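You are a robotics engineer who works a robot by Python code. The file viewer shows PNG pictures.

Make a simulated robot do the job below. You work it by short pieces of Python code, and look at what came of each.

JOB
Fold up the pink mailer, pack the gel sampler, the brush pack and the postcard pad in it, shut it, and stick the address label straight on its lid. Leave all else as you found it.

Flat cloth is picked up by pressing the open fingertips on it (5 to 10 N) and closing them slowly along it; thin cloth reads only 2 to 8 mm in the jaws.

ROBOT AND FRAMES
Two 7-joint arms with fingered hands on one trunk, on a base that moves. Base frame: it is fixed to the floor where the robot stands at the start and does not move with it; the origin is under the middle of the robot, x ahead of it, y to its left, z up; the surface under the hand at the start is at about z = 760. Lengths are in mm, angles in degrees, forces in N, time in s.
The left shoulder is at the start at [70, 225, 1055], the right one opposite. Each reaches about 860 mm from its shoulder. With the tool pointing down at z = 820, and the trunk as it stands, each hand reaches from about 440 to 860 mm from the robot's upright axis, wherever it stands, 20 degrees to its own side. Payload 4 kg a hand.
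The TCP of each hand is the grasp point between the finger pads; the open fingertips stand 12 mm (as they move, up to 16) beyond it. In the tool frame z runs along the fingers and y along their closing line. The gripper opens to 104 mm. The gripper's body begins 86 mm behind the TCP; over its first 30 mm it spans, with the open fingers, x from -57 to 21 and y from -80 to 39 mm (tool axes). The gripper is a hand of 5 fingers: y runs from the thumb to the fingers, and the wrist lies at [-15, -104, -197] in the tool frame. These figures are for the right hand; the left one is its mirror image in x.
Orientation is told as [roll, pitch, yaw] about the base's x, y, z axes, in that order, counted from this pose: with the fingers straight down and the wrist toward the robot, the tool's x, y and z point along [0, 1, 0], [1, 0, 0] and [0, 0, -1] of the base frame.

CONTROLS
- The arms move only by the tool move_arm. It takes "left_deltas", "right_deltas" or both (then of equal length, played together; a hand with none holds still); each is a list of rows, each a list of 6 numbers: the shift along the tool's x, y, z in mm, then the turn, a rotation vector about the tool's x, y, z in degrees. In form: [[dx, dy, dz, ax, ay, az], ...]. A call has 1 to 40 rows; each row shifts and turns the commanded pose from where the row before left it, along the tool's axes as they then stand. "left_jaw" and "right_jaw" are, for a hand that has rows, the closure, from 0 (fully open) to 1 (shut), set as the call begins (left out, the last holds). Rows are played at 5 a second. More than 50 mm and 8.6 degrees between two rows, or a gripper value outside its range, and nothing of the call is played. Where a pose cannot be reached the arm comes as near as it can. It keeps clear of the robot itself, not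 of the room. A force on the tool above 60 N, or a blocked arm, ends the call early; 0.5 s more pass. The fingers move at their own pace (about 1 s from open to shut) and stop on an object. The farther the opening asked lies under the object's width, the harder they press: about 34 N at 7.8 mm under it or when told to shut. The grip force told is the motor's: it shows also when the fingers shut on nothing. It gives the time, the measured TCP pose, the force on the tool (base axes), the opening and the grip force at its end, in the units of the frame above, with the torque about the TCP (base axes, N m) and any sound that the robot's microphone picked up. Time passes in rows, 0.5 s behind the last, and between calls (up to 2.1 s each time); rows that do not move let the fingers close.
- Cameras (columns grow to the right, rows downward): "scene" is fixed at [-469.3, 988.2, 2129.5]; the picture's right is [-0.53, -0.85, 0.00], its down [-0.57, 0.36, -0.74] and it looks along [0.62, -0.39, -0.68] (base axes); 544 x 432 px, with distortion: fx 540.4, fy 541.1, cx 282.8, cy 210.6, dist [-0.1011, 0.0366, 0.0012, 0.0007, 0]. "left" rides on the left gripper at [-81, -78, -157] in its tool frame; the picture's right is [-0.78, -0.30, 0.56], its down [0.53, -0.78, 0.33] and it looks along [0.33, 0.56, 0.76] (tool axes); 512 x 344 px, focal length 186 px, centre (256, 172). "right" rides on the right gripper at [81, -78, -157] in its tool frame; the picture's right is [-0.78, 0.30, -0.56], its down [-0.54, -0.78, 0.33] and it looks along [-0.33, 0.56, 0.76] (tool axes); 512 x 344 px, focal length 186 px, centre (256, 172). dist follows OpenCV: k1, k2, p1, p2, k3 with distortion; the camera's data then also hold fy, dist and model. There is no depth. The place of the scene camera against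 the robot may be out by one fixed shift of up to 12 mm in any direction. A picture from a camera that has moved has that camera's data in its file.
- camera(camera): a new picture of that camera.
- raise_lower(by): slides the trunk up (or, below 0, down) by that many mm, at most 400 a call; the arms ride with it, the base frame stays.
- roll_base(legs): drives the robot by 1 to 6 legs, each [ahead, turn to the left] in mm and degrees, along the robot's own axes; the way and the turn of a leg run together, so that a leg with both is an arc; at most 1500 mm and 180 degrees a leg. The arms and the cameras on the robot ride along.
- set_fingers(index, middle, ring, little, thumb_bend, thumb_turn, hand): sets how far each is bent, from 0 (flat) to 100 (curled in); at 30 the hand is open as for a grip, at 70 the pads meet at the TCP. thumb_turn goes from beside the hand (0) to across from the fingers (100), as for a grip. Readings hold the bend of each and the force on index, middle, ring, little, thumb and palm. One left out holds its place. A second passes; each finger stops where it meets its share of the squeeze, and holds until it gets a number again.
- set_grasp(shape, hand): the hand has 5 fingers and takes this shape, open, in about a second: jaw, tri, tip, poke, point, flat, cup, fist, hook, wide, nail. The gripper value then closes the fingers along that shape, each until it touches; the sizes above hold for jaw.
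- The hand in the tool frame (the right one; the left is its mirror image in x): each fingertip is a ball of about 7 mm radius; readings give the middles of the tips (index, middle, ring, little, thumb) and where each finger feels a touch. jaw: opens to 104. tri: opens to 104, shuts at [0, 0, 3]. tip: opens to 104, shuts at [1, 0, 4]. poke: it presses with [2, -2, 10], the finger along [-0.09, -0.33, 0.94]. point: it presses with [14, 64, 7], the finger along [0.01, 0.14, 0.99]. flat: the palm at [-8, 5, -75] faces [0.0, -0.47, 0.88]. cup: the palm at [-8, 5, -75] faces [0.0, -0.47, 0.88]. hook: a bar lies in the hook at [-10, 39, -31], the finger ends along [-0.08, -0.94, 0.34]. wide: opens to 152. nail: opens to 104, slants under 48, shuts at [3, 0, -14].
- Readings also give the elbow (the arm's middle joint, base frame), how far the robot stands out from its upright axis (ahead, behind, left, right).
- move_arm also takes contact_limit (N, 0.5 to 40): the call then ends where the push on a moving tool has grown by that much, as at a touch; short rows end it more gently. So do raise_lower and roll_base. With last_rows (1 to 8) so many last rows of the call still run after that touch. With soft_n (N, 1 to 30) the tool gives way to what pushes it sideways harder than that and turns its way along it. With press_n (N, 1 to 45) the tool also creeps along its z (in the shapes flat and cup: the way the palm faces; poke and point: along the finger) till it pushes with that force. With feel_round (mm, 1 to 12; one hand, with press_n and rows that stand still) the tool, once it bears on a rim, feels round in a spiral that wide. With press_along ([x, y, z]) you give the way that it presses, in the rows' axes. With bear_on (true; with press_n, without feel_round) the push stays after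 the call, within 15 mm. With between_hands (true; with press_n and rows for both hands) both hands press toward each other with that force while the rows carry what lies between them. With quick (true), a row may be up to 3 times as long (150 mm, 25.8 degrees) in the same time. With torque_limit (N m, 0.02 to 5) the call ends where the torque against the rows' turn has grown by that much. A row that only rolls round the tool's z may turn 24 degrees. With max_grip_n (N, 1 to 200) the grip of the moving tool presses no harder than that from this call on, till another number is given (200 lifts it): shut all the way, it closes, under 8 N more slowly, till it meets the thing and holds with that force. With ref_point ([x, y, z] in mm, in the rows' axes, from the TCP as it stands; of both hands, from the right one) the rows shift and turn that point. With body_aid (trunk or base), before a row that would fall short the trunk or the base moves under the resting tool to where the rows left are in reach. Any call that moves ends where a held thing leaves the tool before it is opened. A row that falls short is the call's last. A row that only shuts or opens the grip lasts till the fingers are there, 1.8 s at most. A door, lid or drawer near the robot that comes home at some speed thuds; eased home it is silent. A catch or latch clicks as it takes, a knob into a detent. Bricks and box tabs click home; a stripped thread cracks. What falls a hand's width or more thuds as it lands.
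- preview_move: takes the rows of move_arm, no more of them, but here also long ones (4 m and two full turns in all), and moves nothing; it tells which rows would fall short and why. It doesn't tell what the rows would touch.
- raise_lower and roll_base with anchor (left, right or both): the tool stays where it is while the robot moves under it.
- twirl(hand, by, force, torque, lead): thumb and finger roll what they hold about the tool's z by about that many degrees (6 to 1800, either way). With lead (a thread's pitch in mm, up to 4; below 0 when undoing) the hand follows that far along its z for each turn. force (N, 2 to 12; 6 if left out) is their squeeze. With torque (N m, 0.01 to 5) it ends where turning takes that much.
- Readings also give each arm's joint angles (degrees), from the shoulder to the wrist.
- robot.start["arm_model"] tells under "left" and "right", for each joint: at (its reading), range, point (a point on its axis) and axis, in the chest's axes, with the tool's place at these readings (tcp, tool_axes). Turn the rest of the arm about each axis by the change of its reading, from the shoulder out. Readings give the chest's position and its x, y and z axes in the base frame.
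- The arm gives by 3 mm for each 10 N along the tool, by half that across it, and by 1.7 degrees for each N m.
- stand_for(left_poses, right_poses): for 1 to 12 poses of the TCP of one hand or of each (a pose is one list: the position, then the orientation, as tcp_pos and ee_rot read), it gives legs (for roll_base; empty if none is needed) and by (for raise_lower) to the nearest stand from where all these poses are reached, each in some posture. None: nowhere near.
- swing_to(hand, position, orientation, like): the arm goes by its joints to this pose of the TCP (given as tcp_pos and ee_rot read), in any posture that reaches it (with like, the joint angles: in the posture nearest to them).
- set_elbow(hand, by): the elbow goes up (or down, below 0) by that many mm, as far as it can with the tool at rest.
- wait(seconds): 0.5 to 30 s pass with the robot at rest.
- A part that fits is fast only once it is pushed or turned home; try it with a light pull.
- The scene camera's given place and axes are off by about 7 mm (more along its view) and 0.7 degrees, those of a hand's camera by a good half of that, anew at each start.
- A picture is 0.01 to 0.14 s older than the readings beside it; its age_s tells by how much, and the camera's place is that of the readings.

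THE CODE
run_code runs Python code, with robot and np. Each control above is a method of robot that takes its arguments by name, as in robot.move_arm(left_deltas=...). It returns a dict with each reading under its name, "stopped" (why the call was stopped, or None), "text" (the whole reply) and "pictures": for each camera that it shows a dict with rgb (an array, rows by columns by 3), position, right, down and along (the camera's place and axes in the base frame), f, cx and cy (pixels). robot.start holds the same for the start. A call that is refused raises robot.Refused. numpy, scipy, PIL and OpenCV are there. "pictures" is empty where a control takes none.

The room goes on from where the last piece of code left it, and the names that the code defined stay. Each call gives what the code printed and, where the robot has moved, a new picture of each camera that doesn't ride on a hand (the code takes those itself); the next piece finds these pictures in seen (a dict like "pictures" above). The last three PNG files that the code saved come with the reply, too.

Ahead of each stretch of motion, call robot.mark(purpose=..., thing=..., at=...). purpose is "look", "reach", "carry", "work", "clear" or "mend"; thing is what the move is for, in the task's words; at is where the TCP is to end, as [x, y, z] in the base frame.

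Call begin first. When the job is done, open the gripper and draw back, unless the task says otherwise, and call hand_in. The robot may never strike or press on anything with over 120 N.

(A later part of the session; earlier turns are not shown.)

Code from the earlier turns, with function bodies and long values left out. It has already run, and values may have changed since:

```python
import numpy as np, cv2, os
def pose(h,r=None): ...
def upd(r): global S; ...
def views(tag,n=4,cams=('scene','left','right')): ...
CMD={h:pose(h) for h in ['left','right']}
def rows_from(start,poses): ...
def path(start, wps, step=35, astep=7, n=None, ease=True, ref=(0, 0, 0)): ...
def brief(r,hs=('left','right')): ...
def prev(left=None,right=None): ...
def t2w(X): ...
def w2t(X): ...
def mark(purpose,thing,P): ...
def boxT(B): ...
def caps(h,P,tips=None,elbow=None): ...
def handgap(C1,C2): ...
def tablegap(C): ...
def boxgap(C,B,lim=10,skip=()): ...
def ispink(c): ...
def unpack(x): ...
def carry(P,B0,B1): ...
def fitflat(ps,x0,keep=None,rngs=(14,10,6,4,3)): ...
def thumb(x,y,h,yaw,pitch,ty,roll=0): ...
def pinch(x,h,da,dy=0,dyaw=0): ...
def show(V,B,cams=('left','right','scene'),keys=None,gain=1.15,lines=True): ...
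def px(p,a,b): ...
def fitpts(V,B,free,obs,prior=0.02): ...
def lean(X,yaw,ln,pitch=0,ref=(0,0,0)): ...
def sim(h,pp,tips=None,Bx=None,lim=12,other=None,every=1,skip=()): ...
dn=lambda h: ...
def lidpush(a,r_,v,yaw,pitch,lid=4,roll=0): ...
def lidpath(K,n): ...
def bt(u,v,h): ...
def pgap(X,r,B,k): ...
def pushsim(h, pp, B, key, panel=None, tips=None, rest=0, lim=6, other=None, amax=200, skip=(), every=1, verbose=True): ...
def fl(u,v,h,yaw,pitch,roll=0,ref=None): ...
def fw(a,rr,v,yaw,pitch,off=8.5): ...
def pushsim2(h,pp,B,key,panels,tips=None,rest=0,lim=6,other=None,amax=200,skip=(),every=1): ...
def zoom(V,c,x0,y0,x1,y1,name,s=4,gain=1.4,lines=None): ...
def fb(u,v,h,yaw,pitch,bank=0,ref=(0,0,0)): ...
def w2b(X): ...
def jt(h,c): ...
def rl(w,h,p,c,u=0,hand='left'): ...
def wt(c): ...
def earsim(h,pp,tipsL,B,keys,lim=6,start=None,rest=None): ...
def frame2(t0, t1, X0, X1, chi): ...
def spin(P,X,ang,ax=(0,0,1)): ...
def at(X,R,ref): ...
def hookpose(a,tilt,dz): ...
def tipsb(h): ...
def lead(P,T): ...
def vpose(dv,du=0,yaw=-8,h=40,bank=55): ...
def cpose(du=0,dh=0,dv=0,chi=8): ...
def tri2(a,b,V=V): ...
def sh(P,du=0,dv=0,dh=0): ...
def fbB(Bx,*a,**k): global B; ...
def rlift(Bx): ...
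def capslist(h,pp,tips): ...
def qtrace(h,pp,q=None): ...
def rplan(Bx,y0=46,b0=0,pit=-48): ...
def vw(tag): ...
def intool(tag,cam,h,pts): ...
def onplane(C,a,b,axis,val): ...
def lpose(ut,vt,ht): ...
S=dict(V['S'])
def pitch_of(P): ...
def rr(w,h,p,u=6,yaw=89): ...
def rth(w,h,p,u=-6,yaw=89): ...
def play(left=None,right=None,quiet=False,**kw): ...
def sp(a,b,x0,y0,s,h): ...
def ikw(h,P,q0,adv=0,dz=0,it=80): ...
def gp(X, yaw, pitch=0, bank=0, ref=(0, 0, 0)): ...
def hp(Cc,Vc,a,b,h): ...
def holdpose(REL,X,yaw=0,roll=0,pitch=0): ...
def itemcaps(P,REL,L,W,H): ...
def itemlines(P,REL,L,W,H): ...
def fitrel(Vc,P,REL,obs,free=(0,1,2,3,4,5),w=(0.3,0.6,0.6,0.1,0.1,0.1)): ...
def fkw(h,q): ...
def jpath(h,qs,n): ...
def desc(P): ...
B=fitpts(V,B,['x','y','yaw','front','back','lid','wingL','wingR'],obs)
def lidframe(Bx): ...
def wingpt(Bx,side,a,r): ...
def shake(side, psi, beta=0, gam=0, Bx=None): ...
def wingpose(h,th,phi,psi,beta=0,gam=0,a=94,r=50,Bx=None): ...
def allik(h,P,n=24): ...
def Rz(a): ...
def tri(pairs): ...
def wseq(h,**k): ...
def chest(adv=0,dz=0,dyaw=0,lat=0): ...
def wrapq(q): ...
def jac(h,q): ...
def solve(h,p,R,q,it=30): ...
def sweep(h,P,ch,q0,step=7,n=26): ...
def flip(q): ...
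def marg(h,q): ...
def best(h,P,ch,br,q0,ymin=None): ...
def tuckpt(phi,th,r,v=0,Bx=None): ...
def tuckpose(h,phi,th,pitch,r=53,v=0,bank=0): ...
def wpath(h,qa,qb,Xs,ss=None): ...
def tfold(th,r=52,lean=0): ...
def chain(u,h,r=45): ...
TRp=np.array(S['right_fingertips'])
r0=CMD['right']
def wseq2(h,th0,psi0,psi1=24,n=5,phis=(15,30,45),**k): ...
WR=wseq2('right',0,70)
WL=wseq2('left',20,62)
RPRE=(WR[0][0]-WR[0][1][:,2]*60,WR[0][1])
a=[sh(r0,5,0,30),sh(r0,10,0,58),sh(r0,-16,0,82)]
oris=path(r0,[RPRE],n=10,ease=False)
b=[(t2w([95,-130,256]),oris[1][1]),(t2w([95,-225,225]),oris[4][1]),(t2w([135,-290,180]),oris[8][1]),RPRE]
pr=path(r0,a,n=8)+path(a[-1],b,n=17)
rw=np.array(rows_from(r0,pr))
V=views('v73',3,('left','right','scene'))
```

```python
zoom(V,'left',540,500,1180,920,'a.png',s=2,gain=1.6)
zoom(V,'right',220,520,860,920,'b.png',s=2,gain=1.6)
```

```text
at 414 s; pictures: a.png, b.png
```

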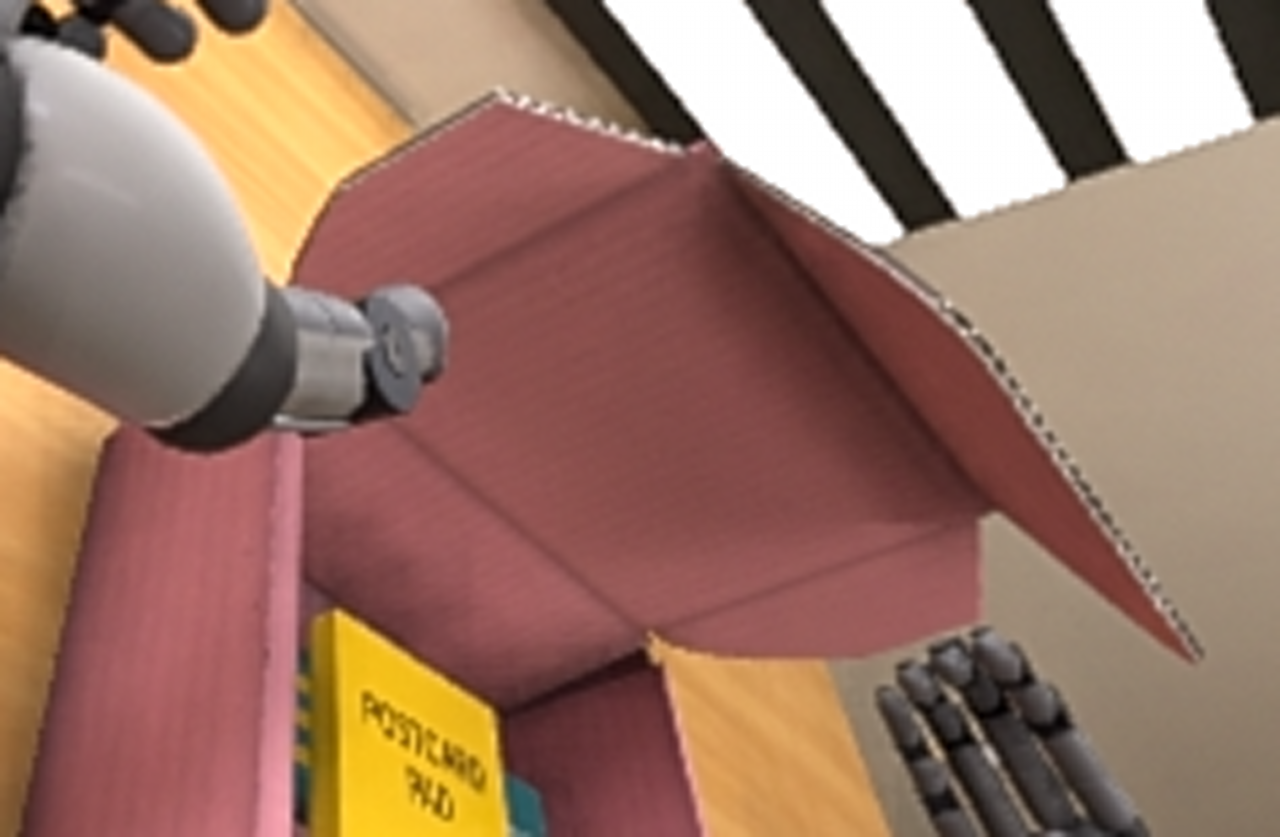

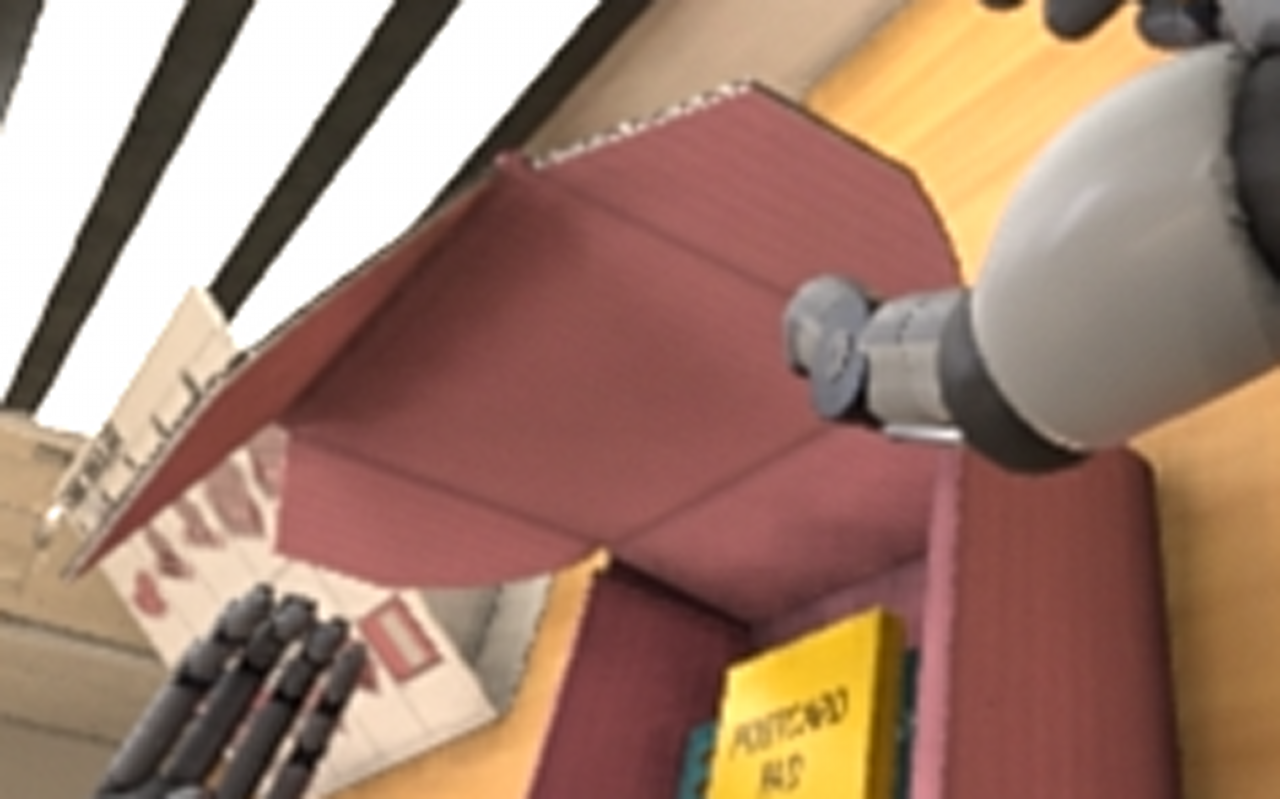

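```python
def zo(c,k,u,v,a,b,x0,y0,s=2): return (c,k,u,v,x0+a/s,y0+b/s)
obs=[zo('left','wingL',248,165,497,93,540,500),zo('left','wingL',202,165,337,188,540,500),zo('left','lid',275.5,102,705,142,540,500),zo('left','wingR',248,-165,982,620,540,500),
zo('left','back',141.4,-109.8,648,636,540,500),zo('left','tuck',340,-84,1198,660,540,500),
zo('right','wingR',248,-165,753,85,220,520),zo('right','wingR',202,-165,912,170,220,520),zo('right','lid',275.5,-102,505,153,220,520),zo('right','wingL',248,165,276,552,220,520),zo('right','back',141.4,109.8,610,548,220,520),zo('right','tuck',340,84,70,576,220,520),
('scene','front',-142.4,-109.8,850,470),('scene','base',-69,112.7,592,752)]
B=fitpts(V,B,['x','y','yaw','lid','tuck','wingL','wingR'],obs)
B={k:float(v) for k,v in B.items()}; print({k:round(v,1) for k,v in B.items()})
TPN={'right':np.array([[6,8,4],[-11,8,4],[-28,36,0],[-43,34,-14],[0,-9,3.]])}; TPN['left']=TPN['right']*[-1,1,1]
def wp2(thL,thR,phi,psiL,psiR,a=94,r=49):
    Bx=dict(B); PL_,Bx1=wingpose('left',thL,phi,psiL,a=a,r=r); PR_,Bx2=wingpose('right',thR,phi,psiR,a=a,r=r)
    Bx.update(lid=Bx1['lid'],wingL=thL,wingR=thR); return PL_,PR_,Bx
seq=[(20,0,0,55,62),(35,25,0,50,52),(55,50,0,40,40),(80,78,0,28,28),(98,98,0,23,23),(98,98,15,23,23),(98,98,30,23,23),(97,97,45,23,23),(97,97,52,23,23)]
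for s_ in seq:
    a,b,Bx=wp2(*s_); Ca=caps('left',a,TPN['left']); Cb=caps('right',b,TPN['right'])
    print(s_,'gap',handgap(Ca,Cb),'tab',round(tablegap(Ca)[0])); print('   L',boxgap(Ca,Bx,10)); print('   R',boxgap(Cb,Bx,10))
r=prev([wp2(*s_)[0] for s_ in seq],[wp2(*s_)[1] for s_ in seq])
```

```text
{'x': 129.2, 'y': -77.1, 'yaw': -1.8, 'lid': 7.9, 'tuck': 63.1, 'wingL': 16.9, 'wingR': -0.3} res [0.1, 1.0, 0.5, -0.4, 0.0, 0.9, -0.8, -0.9, -0.4, 0.2, -0.6, -0.2, -1.3, -0.1, 0.0, 0.9, 1.4, 1.2, -0.2, -1.0, 0.1, -0.9, -0.3, -0.0, 0.9, -0.2, 0.2, 0.2]
{'x': 129.2, 'y': -77.1, 'z': 1.0, 'yaw': -1.8, 'back': 82.3, 'lid': 7.9, 'wingL': 16.9, 'earBL': 90.0, 'earBR': 90.0, 'front': 85.5, 'earFL': 90.0, 'sideL': 89.5, 'rollL': 180.0, 'earFR': 90.0, 'wingR': -0.3, 'roll': 0.0, 'pitch': 0.0, 'sideR': 90.0, 'rollR': 180.0, 'tuck': 63.1}
(20, 0, 0, 55, 62) gap (np.float64(276.1), 'thumb', 'thumb') tab 105
   L wingL/f0:-0.2 wingL/f1:-0.2 wingL/thumb:0.5
   R wingR/f0:-0.7 wingR/f1:-0.7 wingR/thumb:-0.3
(35, 25, 0, 50, 52) gap (np.float64(263.9), 'thumb', 'thumb') tab 105
   L wingL/f0:-0.1 wingL/f1:-0.1 wingL/thumb:0.8
   R wingR/f0:-0.2 wingR/f1:-0.2 wingR/thumb:0.6
(55, 50, 0, 40, 40) gap (np.float64(237.0), 'thumb', 'thumb') tab 105
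   L wingL/f0:-0.3 wingL/f1:-0.3 wingL/thumb:0.8
   R wingR/f0:-0.2 wingR/f1:-0.2 wingR/thumb:0.8
(80, 78, 0, 28, 28) gap (np.float64(140.8), 'flange', 'flange') tab 105
   L wingL/f0:-0.9 wingL/f1:-0.9 wingL/thumb:0
   R wingR/f0:-0.8 wingR/f1:-0.8 wingR/thumb:0.5
(98, 98, 0, 23, 23) gap (np.float64(69.2), 'flange', 'flange') tab 105
   L wingL/thumb:-2.9 wingL/f0:-1.9 wingL/f1:-1.9
   R wingR/thumb:-2.9 wingR/f0:-1.9 wingR/f1:-1.9
(98, 98, 15, 23, 23) gap (np.float64(69.2), 'flange', 'flange') tab 89
   L wingL/thumb:-3 wingL/f0:-1.9 wingL/f1:-1.3
   R wingR/thumb:-3 wingR/f0:-1.9 wingR/f1:-1.3
(98, 98, 30, 23, 23) gap (np.float64(69.2), 'flange', 'flange') tab 68
   L wingL/thumb:-2.9 wingL/f0:-2 wingL/f1:-0.8
   R wingR/thumb:-2.9 wingR/f0:-2 wingR/f1:-0.8
(97, 97, 45, 23, 23) gap (np.float64(70.9), 'flange', 'flange') tab 45
   L wingL/thumb:-3.3 wingL/f0:-1.9 wingL/f1:-0.4 sideL/f1:8.5 sideL/f2:8.8 spineL/f1:7.2 spineL/f2:9.8 innerL/f1:8.3
   R wingR/thumb:-3.3 wingR/f0:-1.9 wingR/f1:-0.4 sideR/f1:8.5 sideR/f2:9.4 spineR/f1:7.3 innerR/f1:8.3
(97, 97, 52, 23, 23) gap (np.float64(70.9), 'flange', 'flange') tab 32
   L front/thenar:5.9 front/thumb:8.9 earFL/f1:0.4 wingL/thumb:-3.2 wingL/f0:-1.9 wingL/f1:-0.2 sideL/f1:-3.9 sideL/f2:8.9 spineL/f1:-5.3 innerL/f1:-3.9
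   R front/thenar:5.9 front/thumb:8.9 earFR/f1:0.4 wingR/thumb:-3.2 wingR/f0:-1.9 wingR/f1:-0.2 sideR/f1:-3.8 sideR/f2:9.4 spineR/f1:-5.2 innerR/f1:-4.1
preview 9 rows: every row is in reach
left fingertips at the last pose, as now bent (base frame): [[753.0, 22.0, 854.0], [753.0, 22.0, 837.0], [749.0, 22.0, 820.0], [737.0, 27.0, 806.0], [742.0, -53.0, 848.0]]
right fingertips at the last pose, as now bent (base frame): [[824.0, -230.0, 856.0], [824.0, -230.0, 839.0], [821.0, -234.0, 822.0], [813.0, -243.0, 808.0], [777.0, -172.0, 850.0]]
at 414 s; pictures: scene
```

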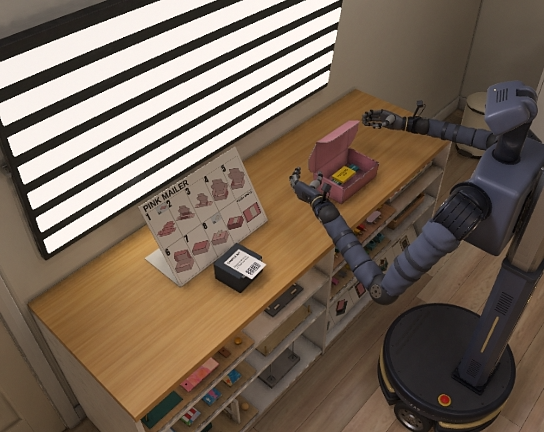

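```python
a,b,Bx=wp2(17,0,0,55,62)
a=sh(a,1,0,1.5); b=sh(b,-1,0,1)
pl=path(CMD['left'],[a],n=6); pr=path(CMD['right'],[b],n=6)
TLo=np.array(S['left_fingertips']); TRo=np.array(S['right_fingertips'])
for x,y in zip(pl,pr): print(boxgap(caps('left',x,TLo),B,14),'|',boxgap(caps('right',y,TRo),B,14))
mark('reach','mailer wings',b)
r=play(pl,pr)
r=robot.set_fingers(index=75,middle=75,thumb_bend=75,ring=48,little=48,hand='left'); upd(r)
r=robot.set_fingers(index=75,middle=75,thumb_bend=75,ring=48,little=48,hand='right'); upd(r); brief(r)
print(S['left_fingertips'],S['left_bend']); print(S['right_fingertips'],S['right_bend'])
V=views('v74',3,('left','right','scene'))
show(V,B,lines=True)
```

```text
| 
 | 
 | 
 | 
 | 
 | 
t 415.2 stopped None
  left tcp [819.4  62.5 924. ] T [197.   73.5 163.7] err [-1.7  1.2 -1.5] 0.3 F [-0.2  1.2 -0.3] w 60.7 ff [0.0, 0.0, 0.0, 0.0, 0.0, 0.1] q [22, 4, -14, 88, 28, -18, 72]
  right tcp [ 914.3 -228.4  924.4] T [ 201.6 -232.4  164.1] err [ 0.1  0.8 -0.6] 0.3 F [ 0.  -0.3  0.4] w 59.7 ff [0.0, 0.0, 0.0, 0.0, 0.0, 0.0] q [31, 44, -37, 82, -12, 4, 154]
   left joints allow a turn about the tool's z of [110.0, -180.0]
   right joints allow a turn about the tool's z of [30.0, -80.0]
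t 418.1 stopped None
  left tcp [819.1  62.2 924.3] T [196.6  73.3 164. ] err [-2.1  1.  -1.2] 0.2 F [ 0.7 -1.1  1.8] w 0.0 ff [4.4, 4.3, 0.0, 0.0, 9.2, 0.0] q [22, 4, -14, 88, 28, -18, 72]
  right tcp [ 914.3 -229.1  926.2] T [ 201.4 -233.1  165.9] err [-0.1  0.1  1.2] 0.3 F [-0.4 -0.6  0.9] w 0.0 ff [3.4, 3.8, 0.0, 0.1, 7.1, 0.0] q [31, 44, -37, 82, -12, 4, 154]
   left_mean force [-0.06, -0.77, 0.7]
   left_touch [[-6.6, 9.3, -0.2], [10.6, 9.0, -1.5], None, None, [-3.5, 4.8, 3.4]]
   right_mean force [0.02, -0.15, 0.07]
   right_touch [[7.0, 8.1, -0.4], [-10.8, 8.1, 0.0], None, None, [3.7, 4.0, 2.8]]
[[-6.6, 13.8, 2.3], [11.4, 13.3, 1.5], [28.2, 36.3, -0.1], [42.9, 37.8, -12.1], [-3.0, 0.0, 0.7]] [67.0, 68.0, 48.0, 48.0, 76.0, 100.0]
[[5.9, 11.9, 2.1], [-10.9, 12.5, 1.4], [-27.8, 36.6, 0.1], [-43.7, 40.0, -12.2], [4.4, -1.0, -0.1]] [68.0, 68.0, 48.0, 46.0, 73.0, 100.0]
at 418 s; pictures: scene, a.png, b.png, c.png
```

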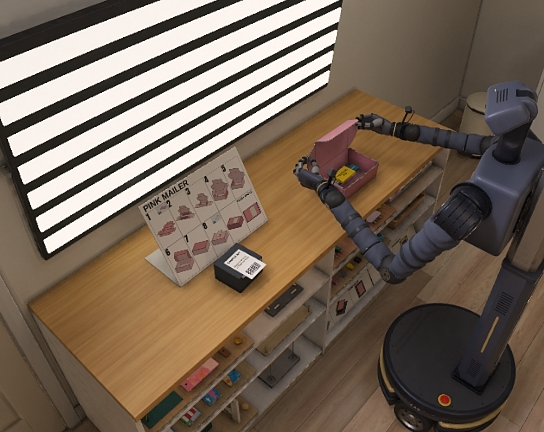

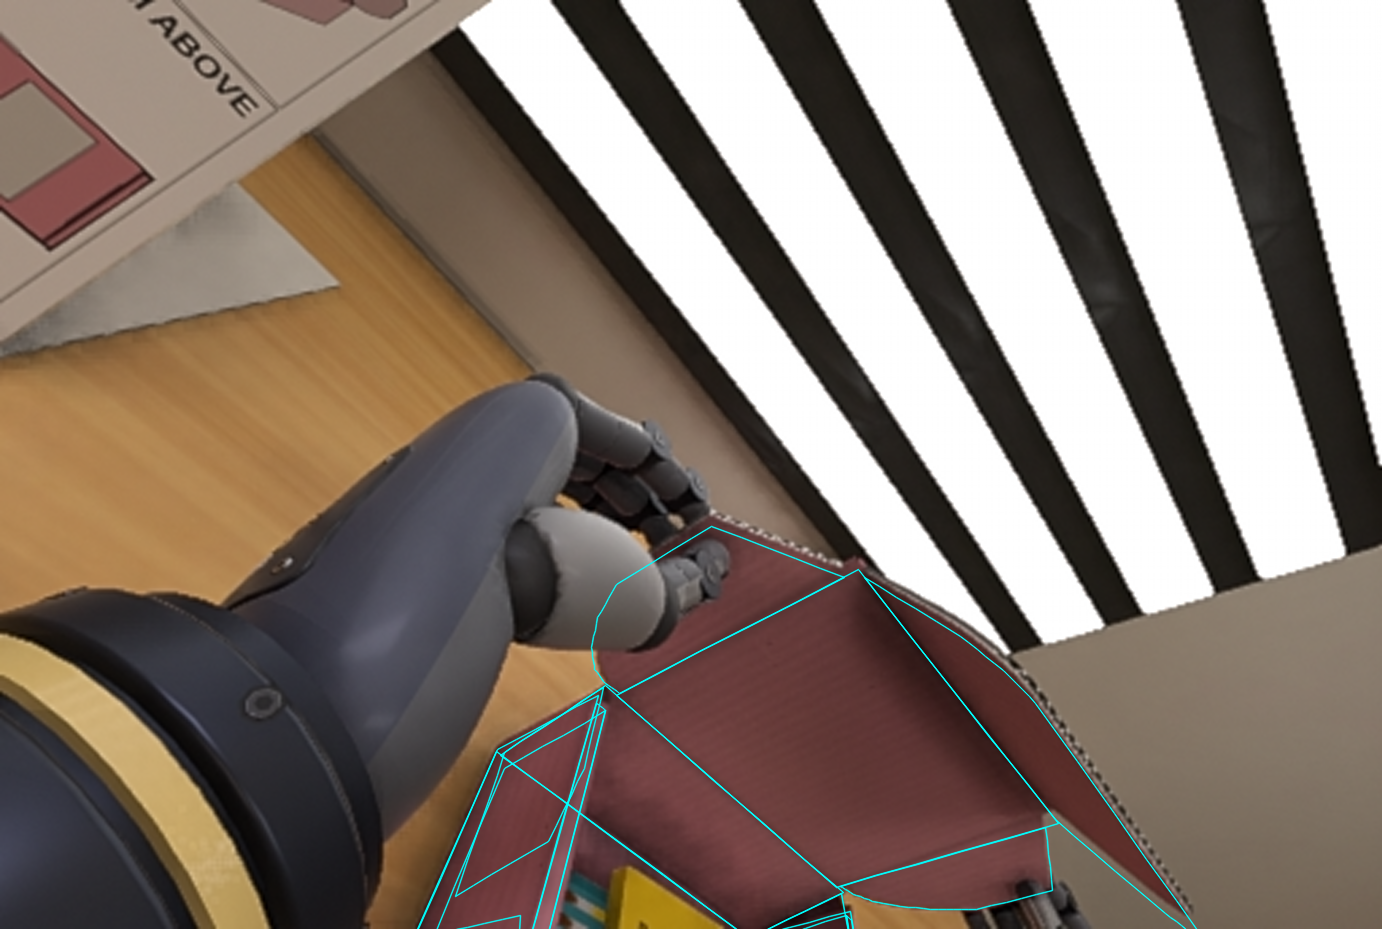

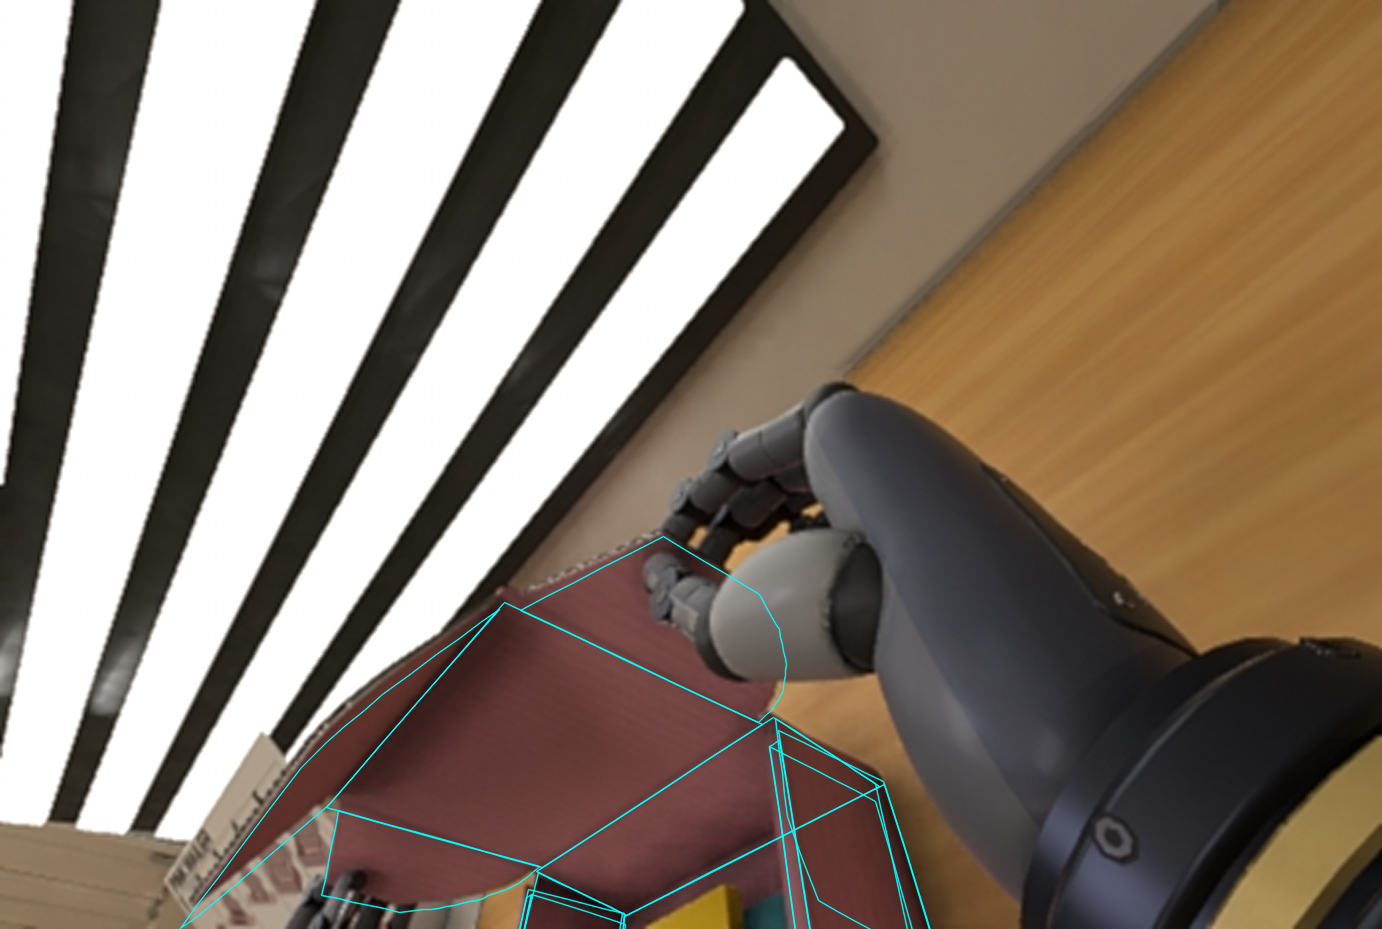

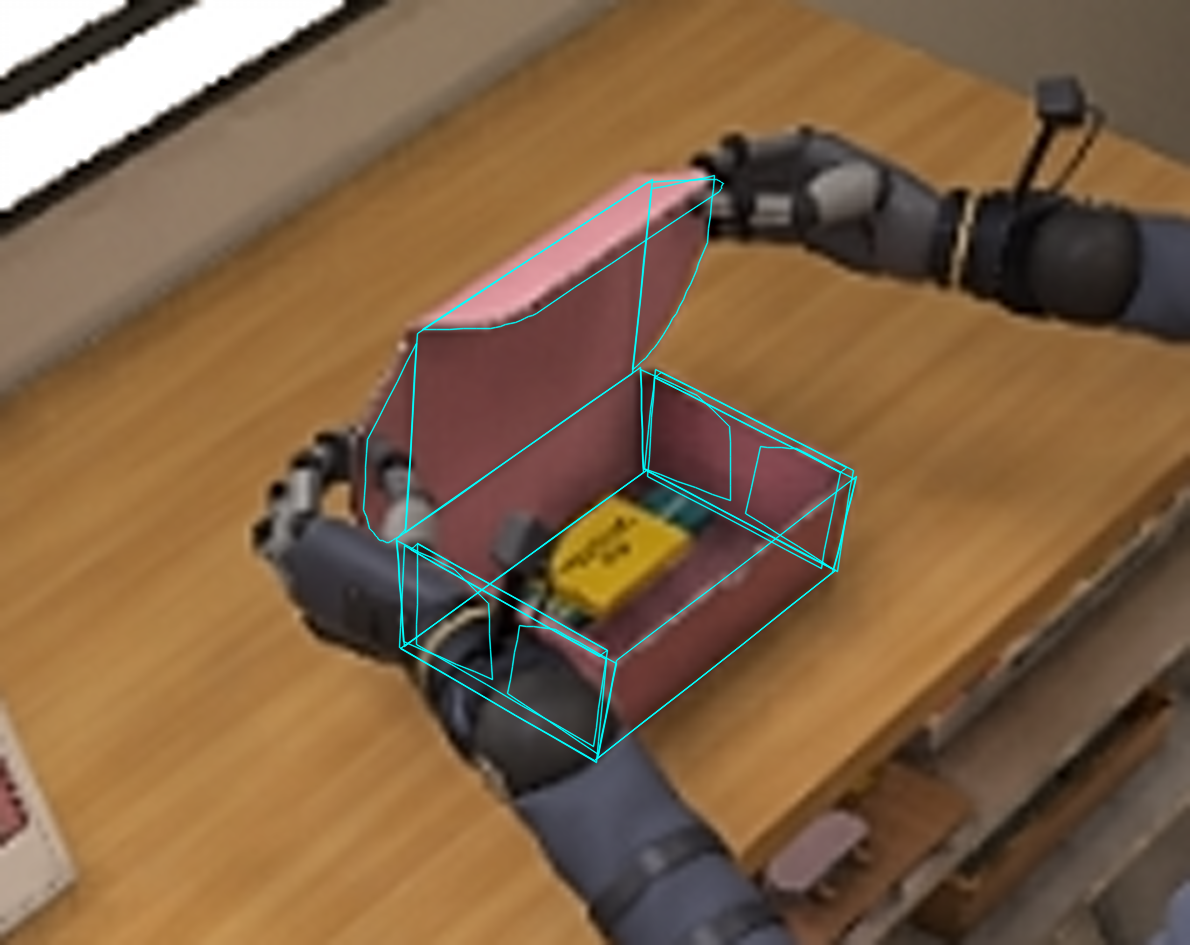

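```python
PIN={'left':np.array([-2,7,1.3]),'right':np.array([3,6,1.])}
TPN={'left':np.array(S['left_fingertips']),'right':np.array(S['right_fingertips'])}
def wp3(*s_,a=94,r=49):
    x,y,Bx=wp2(*s_,a=a,r=r); return sh(x,1,0,1.0),sh(y,0,0,0),Bx
def interp(seq,n):
    seq=np.array(seq,float); t=np.linspace(0,len(seq)-1,n+1)[1:]
    return [[np.interp(x,np.arange(len(seq)),seq[:,j]) for j in range(seq.shape[1])] for x in t]
seq=interp([(17,2,-3,55,62),(24,17,-2,49,52),(38,35,-2,41,42),(55,55,-2,34,34)],12)
pl=[wp3(*s_)[0] for s_ in seq]; pr=[wp3(*s_)[1] for s_ in seq]
print(np.round(w2t(CMD['left'][0])),np.round(w2t(pl[0][0])),np.round(w2t(CMD['right'][0])),np.round(w2t(pr[0][0])))
mark('work','mailer wings',pr[-1])
r=play(pl,pr,max_grip_n=30)
print(S['left_fingertips'],S['left_bend'],S['left_wrist_torque']); print(S['right_fingertips'],S['right_bend'],S['right_wrist_torque'])
V=views('v75',3,('left','right','scene'))
show(V,wp3(*seq[-1])[2],lines=True)
```

```text
[199.  72. 165.] [197.  66. 166.] [ 202. -233.  165.] [ 198. -228.  164.]
t 422.5 stopped None
  left tcp [800.   31.6 924.6] T [169.3  49.8 164.3] err [-2.4  2.3 -2.8] 0.7 F [ 0.6  2.3 -1.2] w 0.8 ff [5.1, 5.0, 0.0, 0.0, 7.8, 0.0] q [21, 6, -34, 94, -51, -41, 152]
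  right tcp [ 869.9 -216.1  926.7] T [ 162.8 -207.5  166.4] err [-0.6 -2.7  1.3] 0.3 F [-0.2 -3.2  1.9] w 0.0 ff [7.2, 7.7, 0.0, 0.0, 12.8, 0.0] q [11, 16, -13, 103, -33, -30, 138]
   left_touch [[-6.8, 9.5, 2.5], [10.6, 9.5, 0.9], None, None, [0.8, 5.9, 0.3]]
   right_touch [[7.3, 12.1, 1.1], [-12.4, 14.0, 1.1], None, None, [-0.4, 11.0, -1.3]]
   left joints allow a turn about the tool's z of [40.0, -130.0]
   right joints allow a turn about the tool's z of [160.0, -20.0]
[[-6.6, 13.8, 2.3], [12.1, 13.9, -0.9], [28.2, 36.3, -0.1], [42.9, 37.8, -12.1], [1.7, -0.2, 0.5]] [67.0, 68.0, 48.0, 48.0, 75.0, 100.0] [-0.01, -0.02, 0.03]
[[6.8, 17.0, 3.2], [-12.7, 18.3, 1.7], [-27.8, 36.6, 0.1], [-41.7, 37.7, -11.8], [-0.1, 6.3, -3.5]] [63.0, 63.0, 48.0, 48.0, 78.0, 100.0] [-0.03, -0.02, -0.07]
at 423 s; pictures: scene, a.png, b.png, c.png
```

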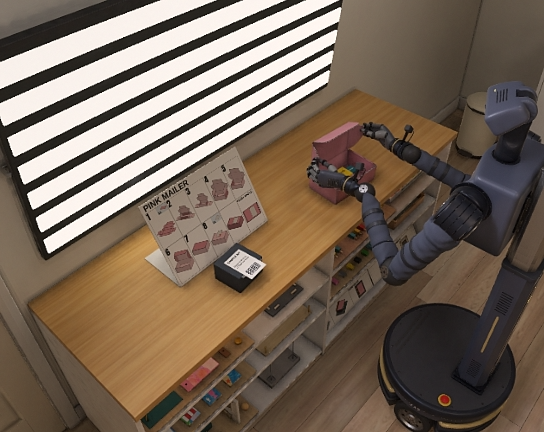

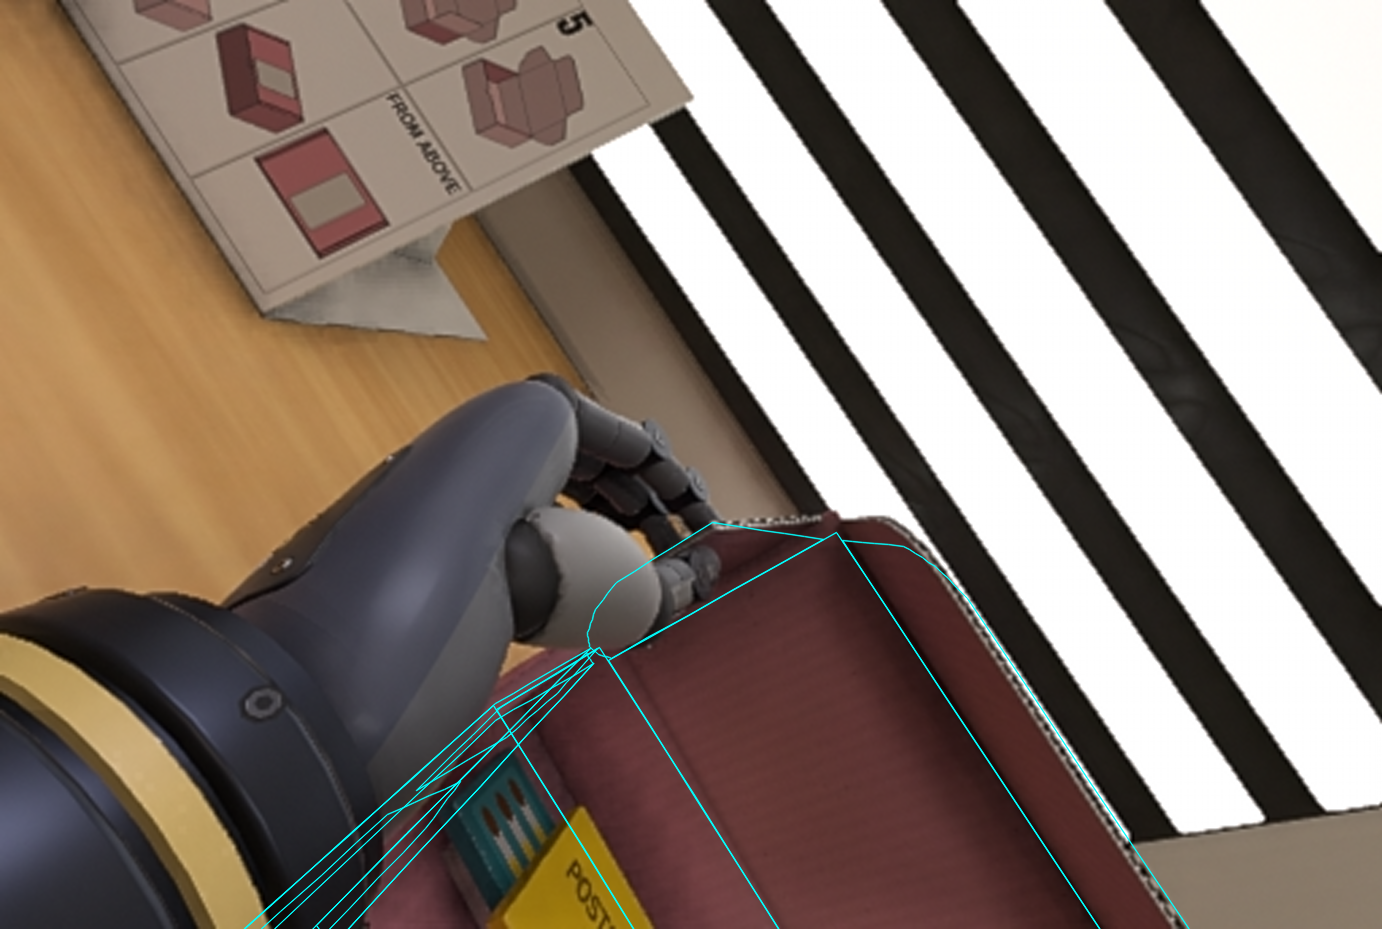

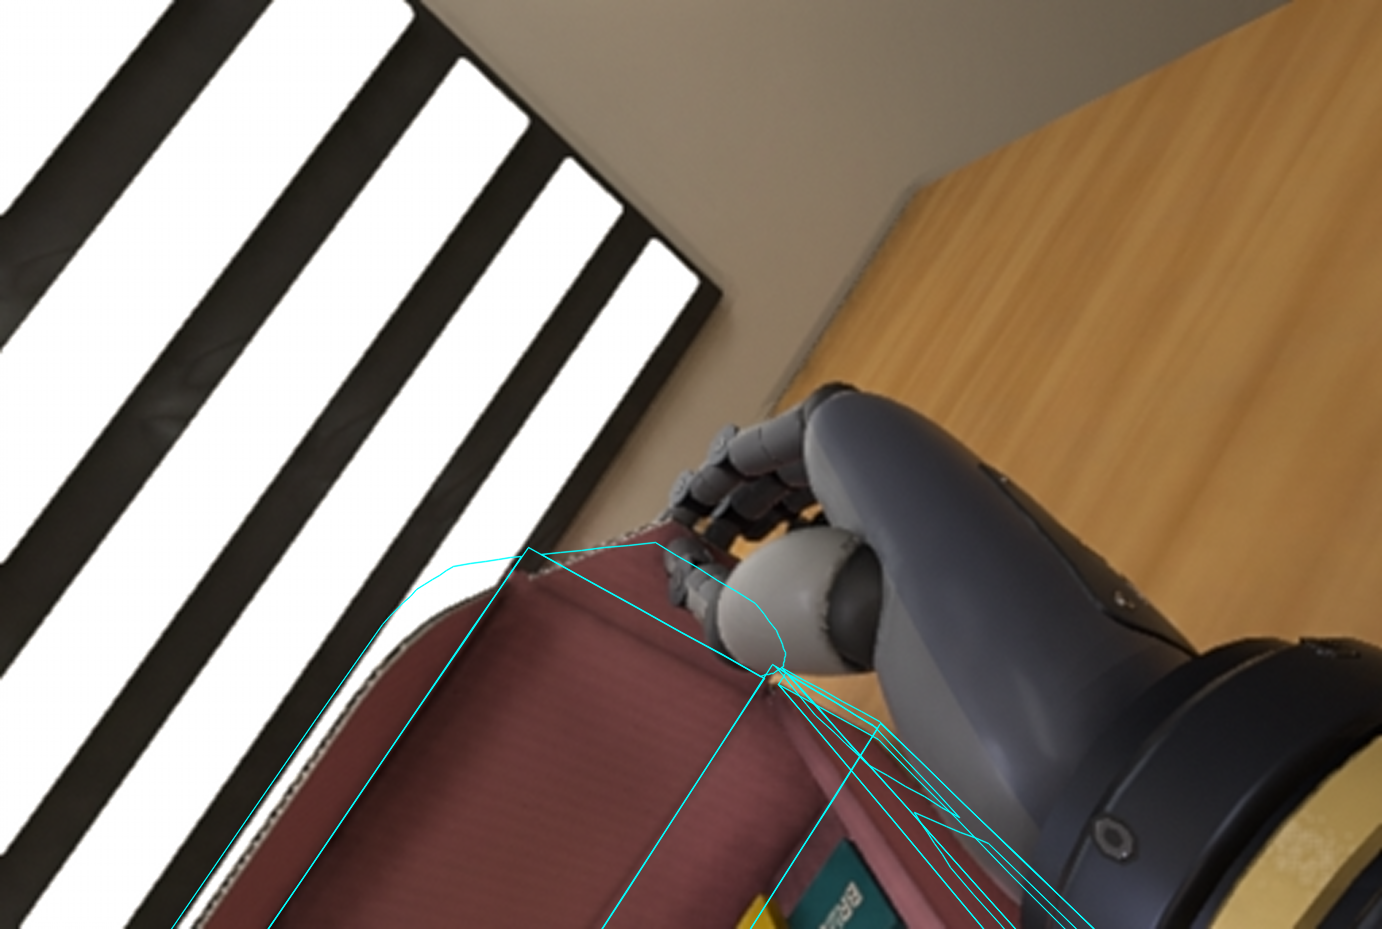

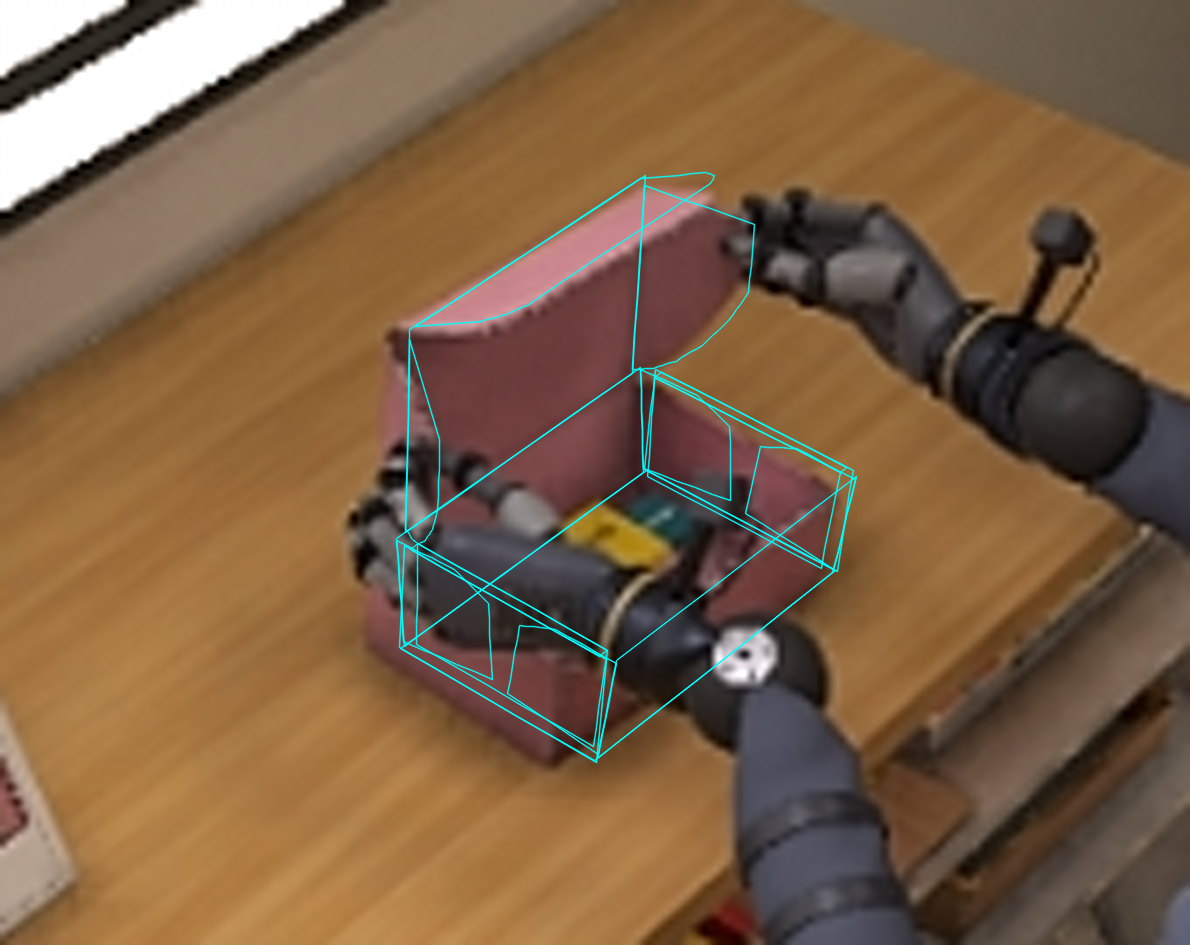

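```python
zoom(V,'left',400,480,1200,929,'a.png',s=1.6,gain=1.7)
zoom(V,'right',180,480,1080,929,'b.png',s=1.5,gain=1.7)
zoom(V,'scene',300,130,900,800,'c.png',s=1.5,gain=1.6)
```

```text
at 423 s; pictures: a.png, b.png, c.png
```

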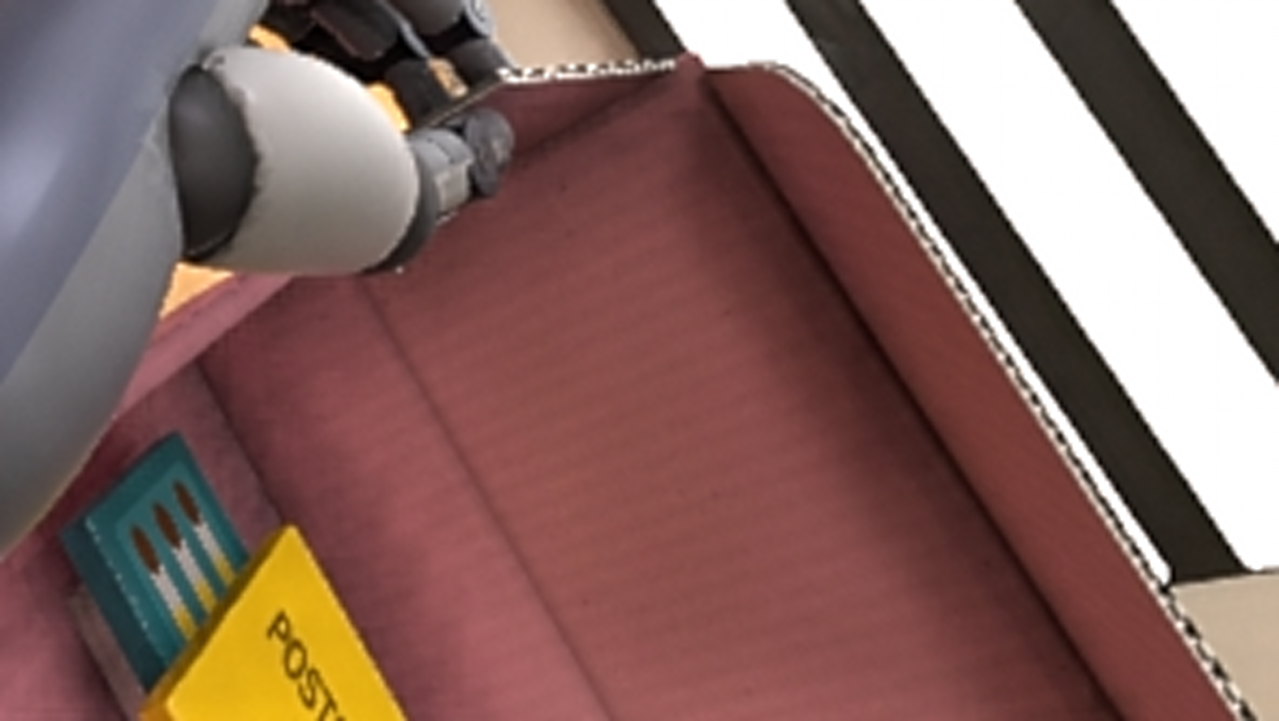

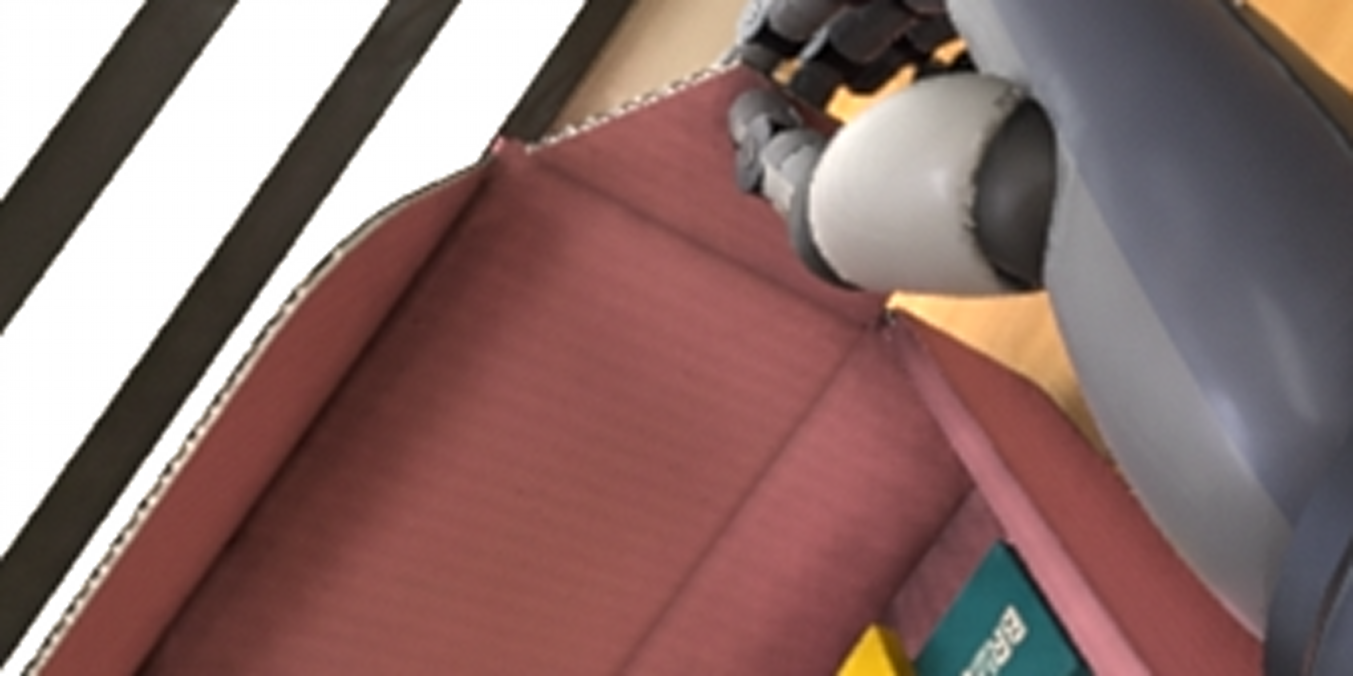

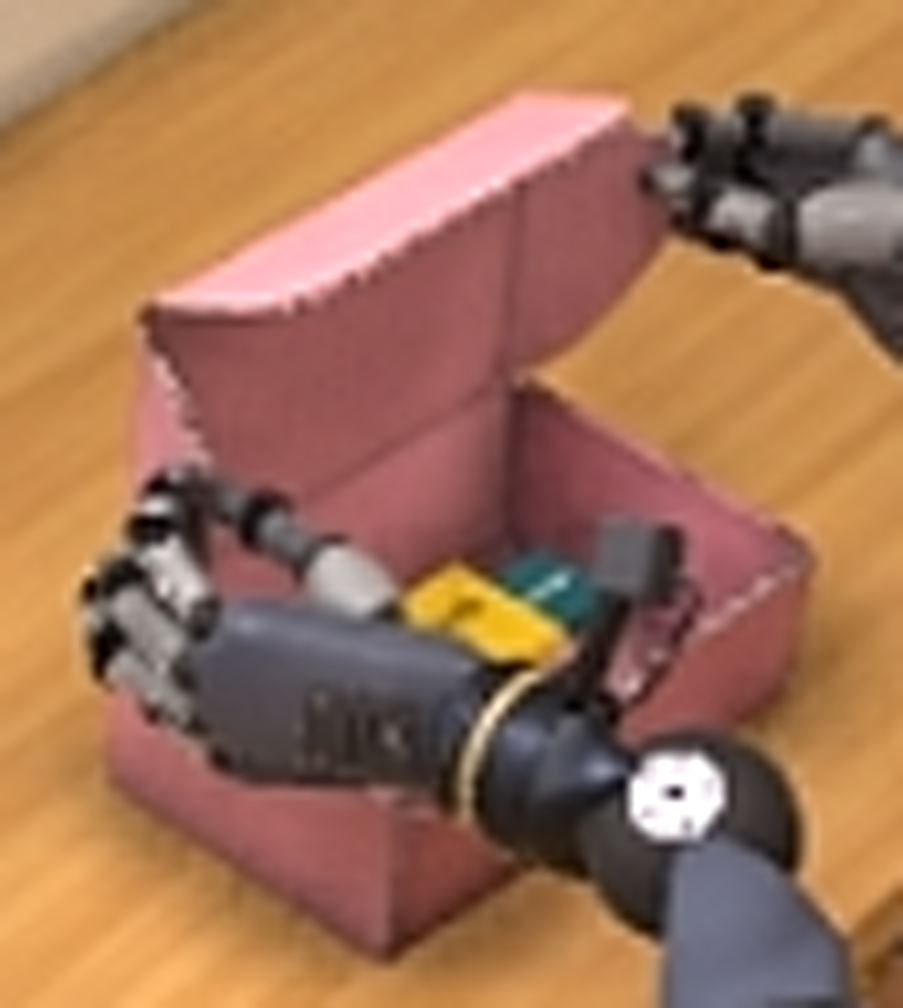

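```python
obs=[zo('left','wingL',248,165,500,75,400,480,1.6),zo('left','lid',275.5,102,690,55,400,480,1.6),zo('left','tuck',342.5,79,860,150,400,480,1.6),zo('left','back',141.4,90,400,345,400,480,1.6),
zo('right','wingR',248,-165,745,58,180,480,1.5),zo('right','lid',275.5,-102,503,140,180,480,1.5),zo('right','back',141.4,-109.8,888,312,180,480,1.5),zo('right','base',69,-112.7,1030,380,180,480,1.5),
zo('scene','front',-142.4,-109.8,812,555,300,130,1.5),zo('scene','base',-69,112.7,388,958,300,130,1.5),zo('scene','base',69,112.7,108,775,300,130,1.5),zo('scene','lid',275.5,102,145,312,300,130,1.5),zo('scene','lid',275.5,-102,525,92,300,130,1.5),zo('scene','back',141.4,-109.8,512,375,300,130,1.5)]
obs=[o for o in obs if not (o[0]=='left' and o[1] in('back','tuck'))]
B1=dict(wp3(*seq[-1])[2])
B1=fitpts(V,B1,['x','y','yaw','lid','wingL','wingR'],obs)
B3=fitpts(V,dict(B1),['x','y','z','roll','pitch','yaw','lid','wingL','wingR'],obs)
def inpanel(Bx,k,X):
    Rr,tt=boxT(Bx)[k]; return Rr.T@(X-tt)
def pinch(h):
    t=np.array(S[h+'_fingertips']); P_=pose(h); c=((t[0]*0.6+t[1]*0.4)+t[4])/2
    return c,P_[0]+P_[1]@c
for h,k in (('left','wingL'),('right','wingR')):
    c,Xw=pinch(h); y=inpanel(B1,k,Xw); print(h,c,'a,r,off',y[0]-141.4,abs(y[1])-102,y[2])
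show(V,B1,lines=True)
```

```text
{'x': 133.2, 'y': -63.3, 'yaw': -6.8, 'lid': 8.5, 'wingL': 68.7, 'wingR': 28.4} res [-1.0, 0.3, -1.3, 0.3, -2.5, -0.1, 0.4, -0.4, -0.8, -1.4, 4.8, 4.2, 0.2, -0.5, -1.0, -0.3, 0.3, -0.4, -0.5, -1.1, 0.5, -0.4, -0.1, -0.4]
{'x': 136.5, 'y': -62.9, 'z': -3.5, 'roll': 0.9, 'pitch': -4.2, 'yaw': -4.8, 'lid': 4.5, 'wingL': 67.1, 'wingR': 29.3} res [-0.7, 0.2, 0.3, 0.2, -1.7, -0.1, 0.9, -0.4, -2.0, -0.6, 1.0, 2.6, -0.1, 1.4, -0.7, 1.1, -0.1, -0.3, 0.8, -0.9, 0.3, -0.3, -0.8, -0.3]
left [1.3 6.8 0.8] a,r,off 90.97081597013792 54.930398354679056 -0.32245410799790336
right [-0.6 11.9 -0.4] a,r,off 93.49010658919158 52.87877264294019 -1.5183313399833398
at 423 s; pictures: a.png, b.png, c.png
```

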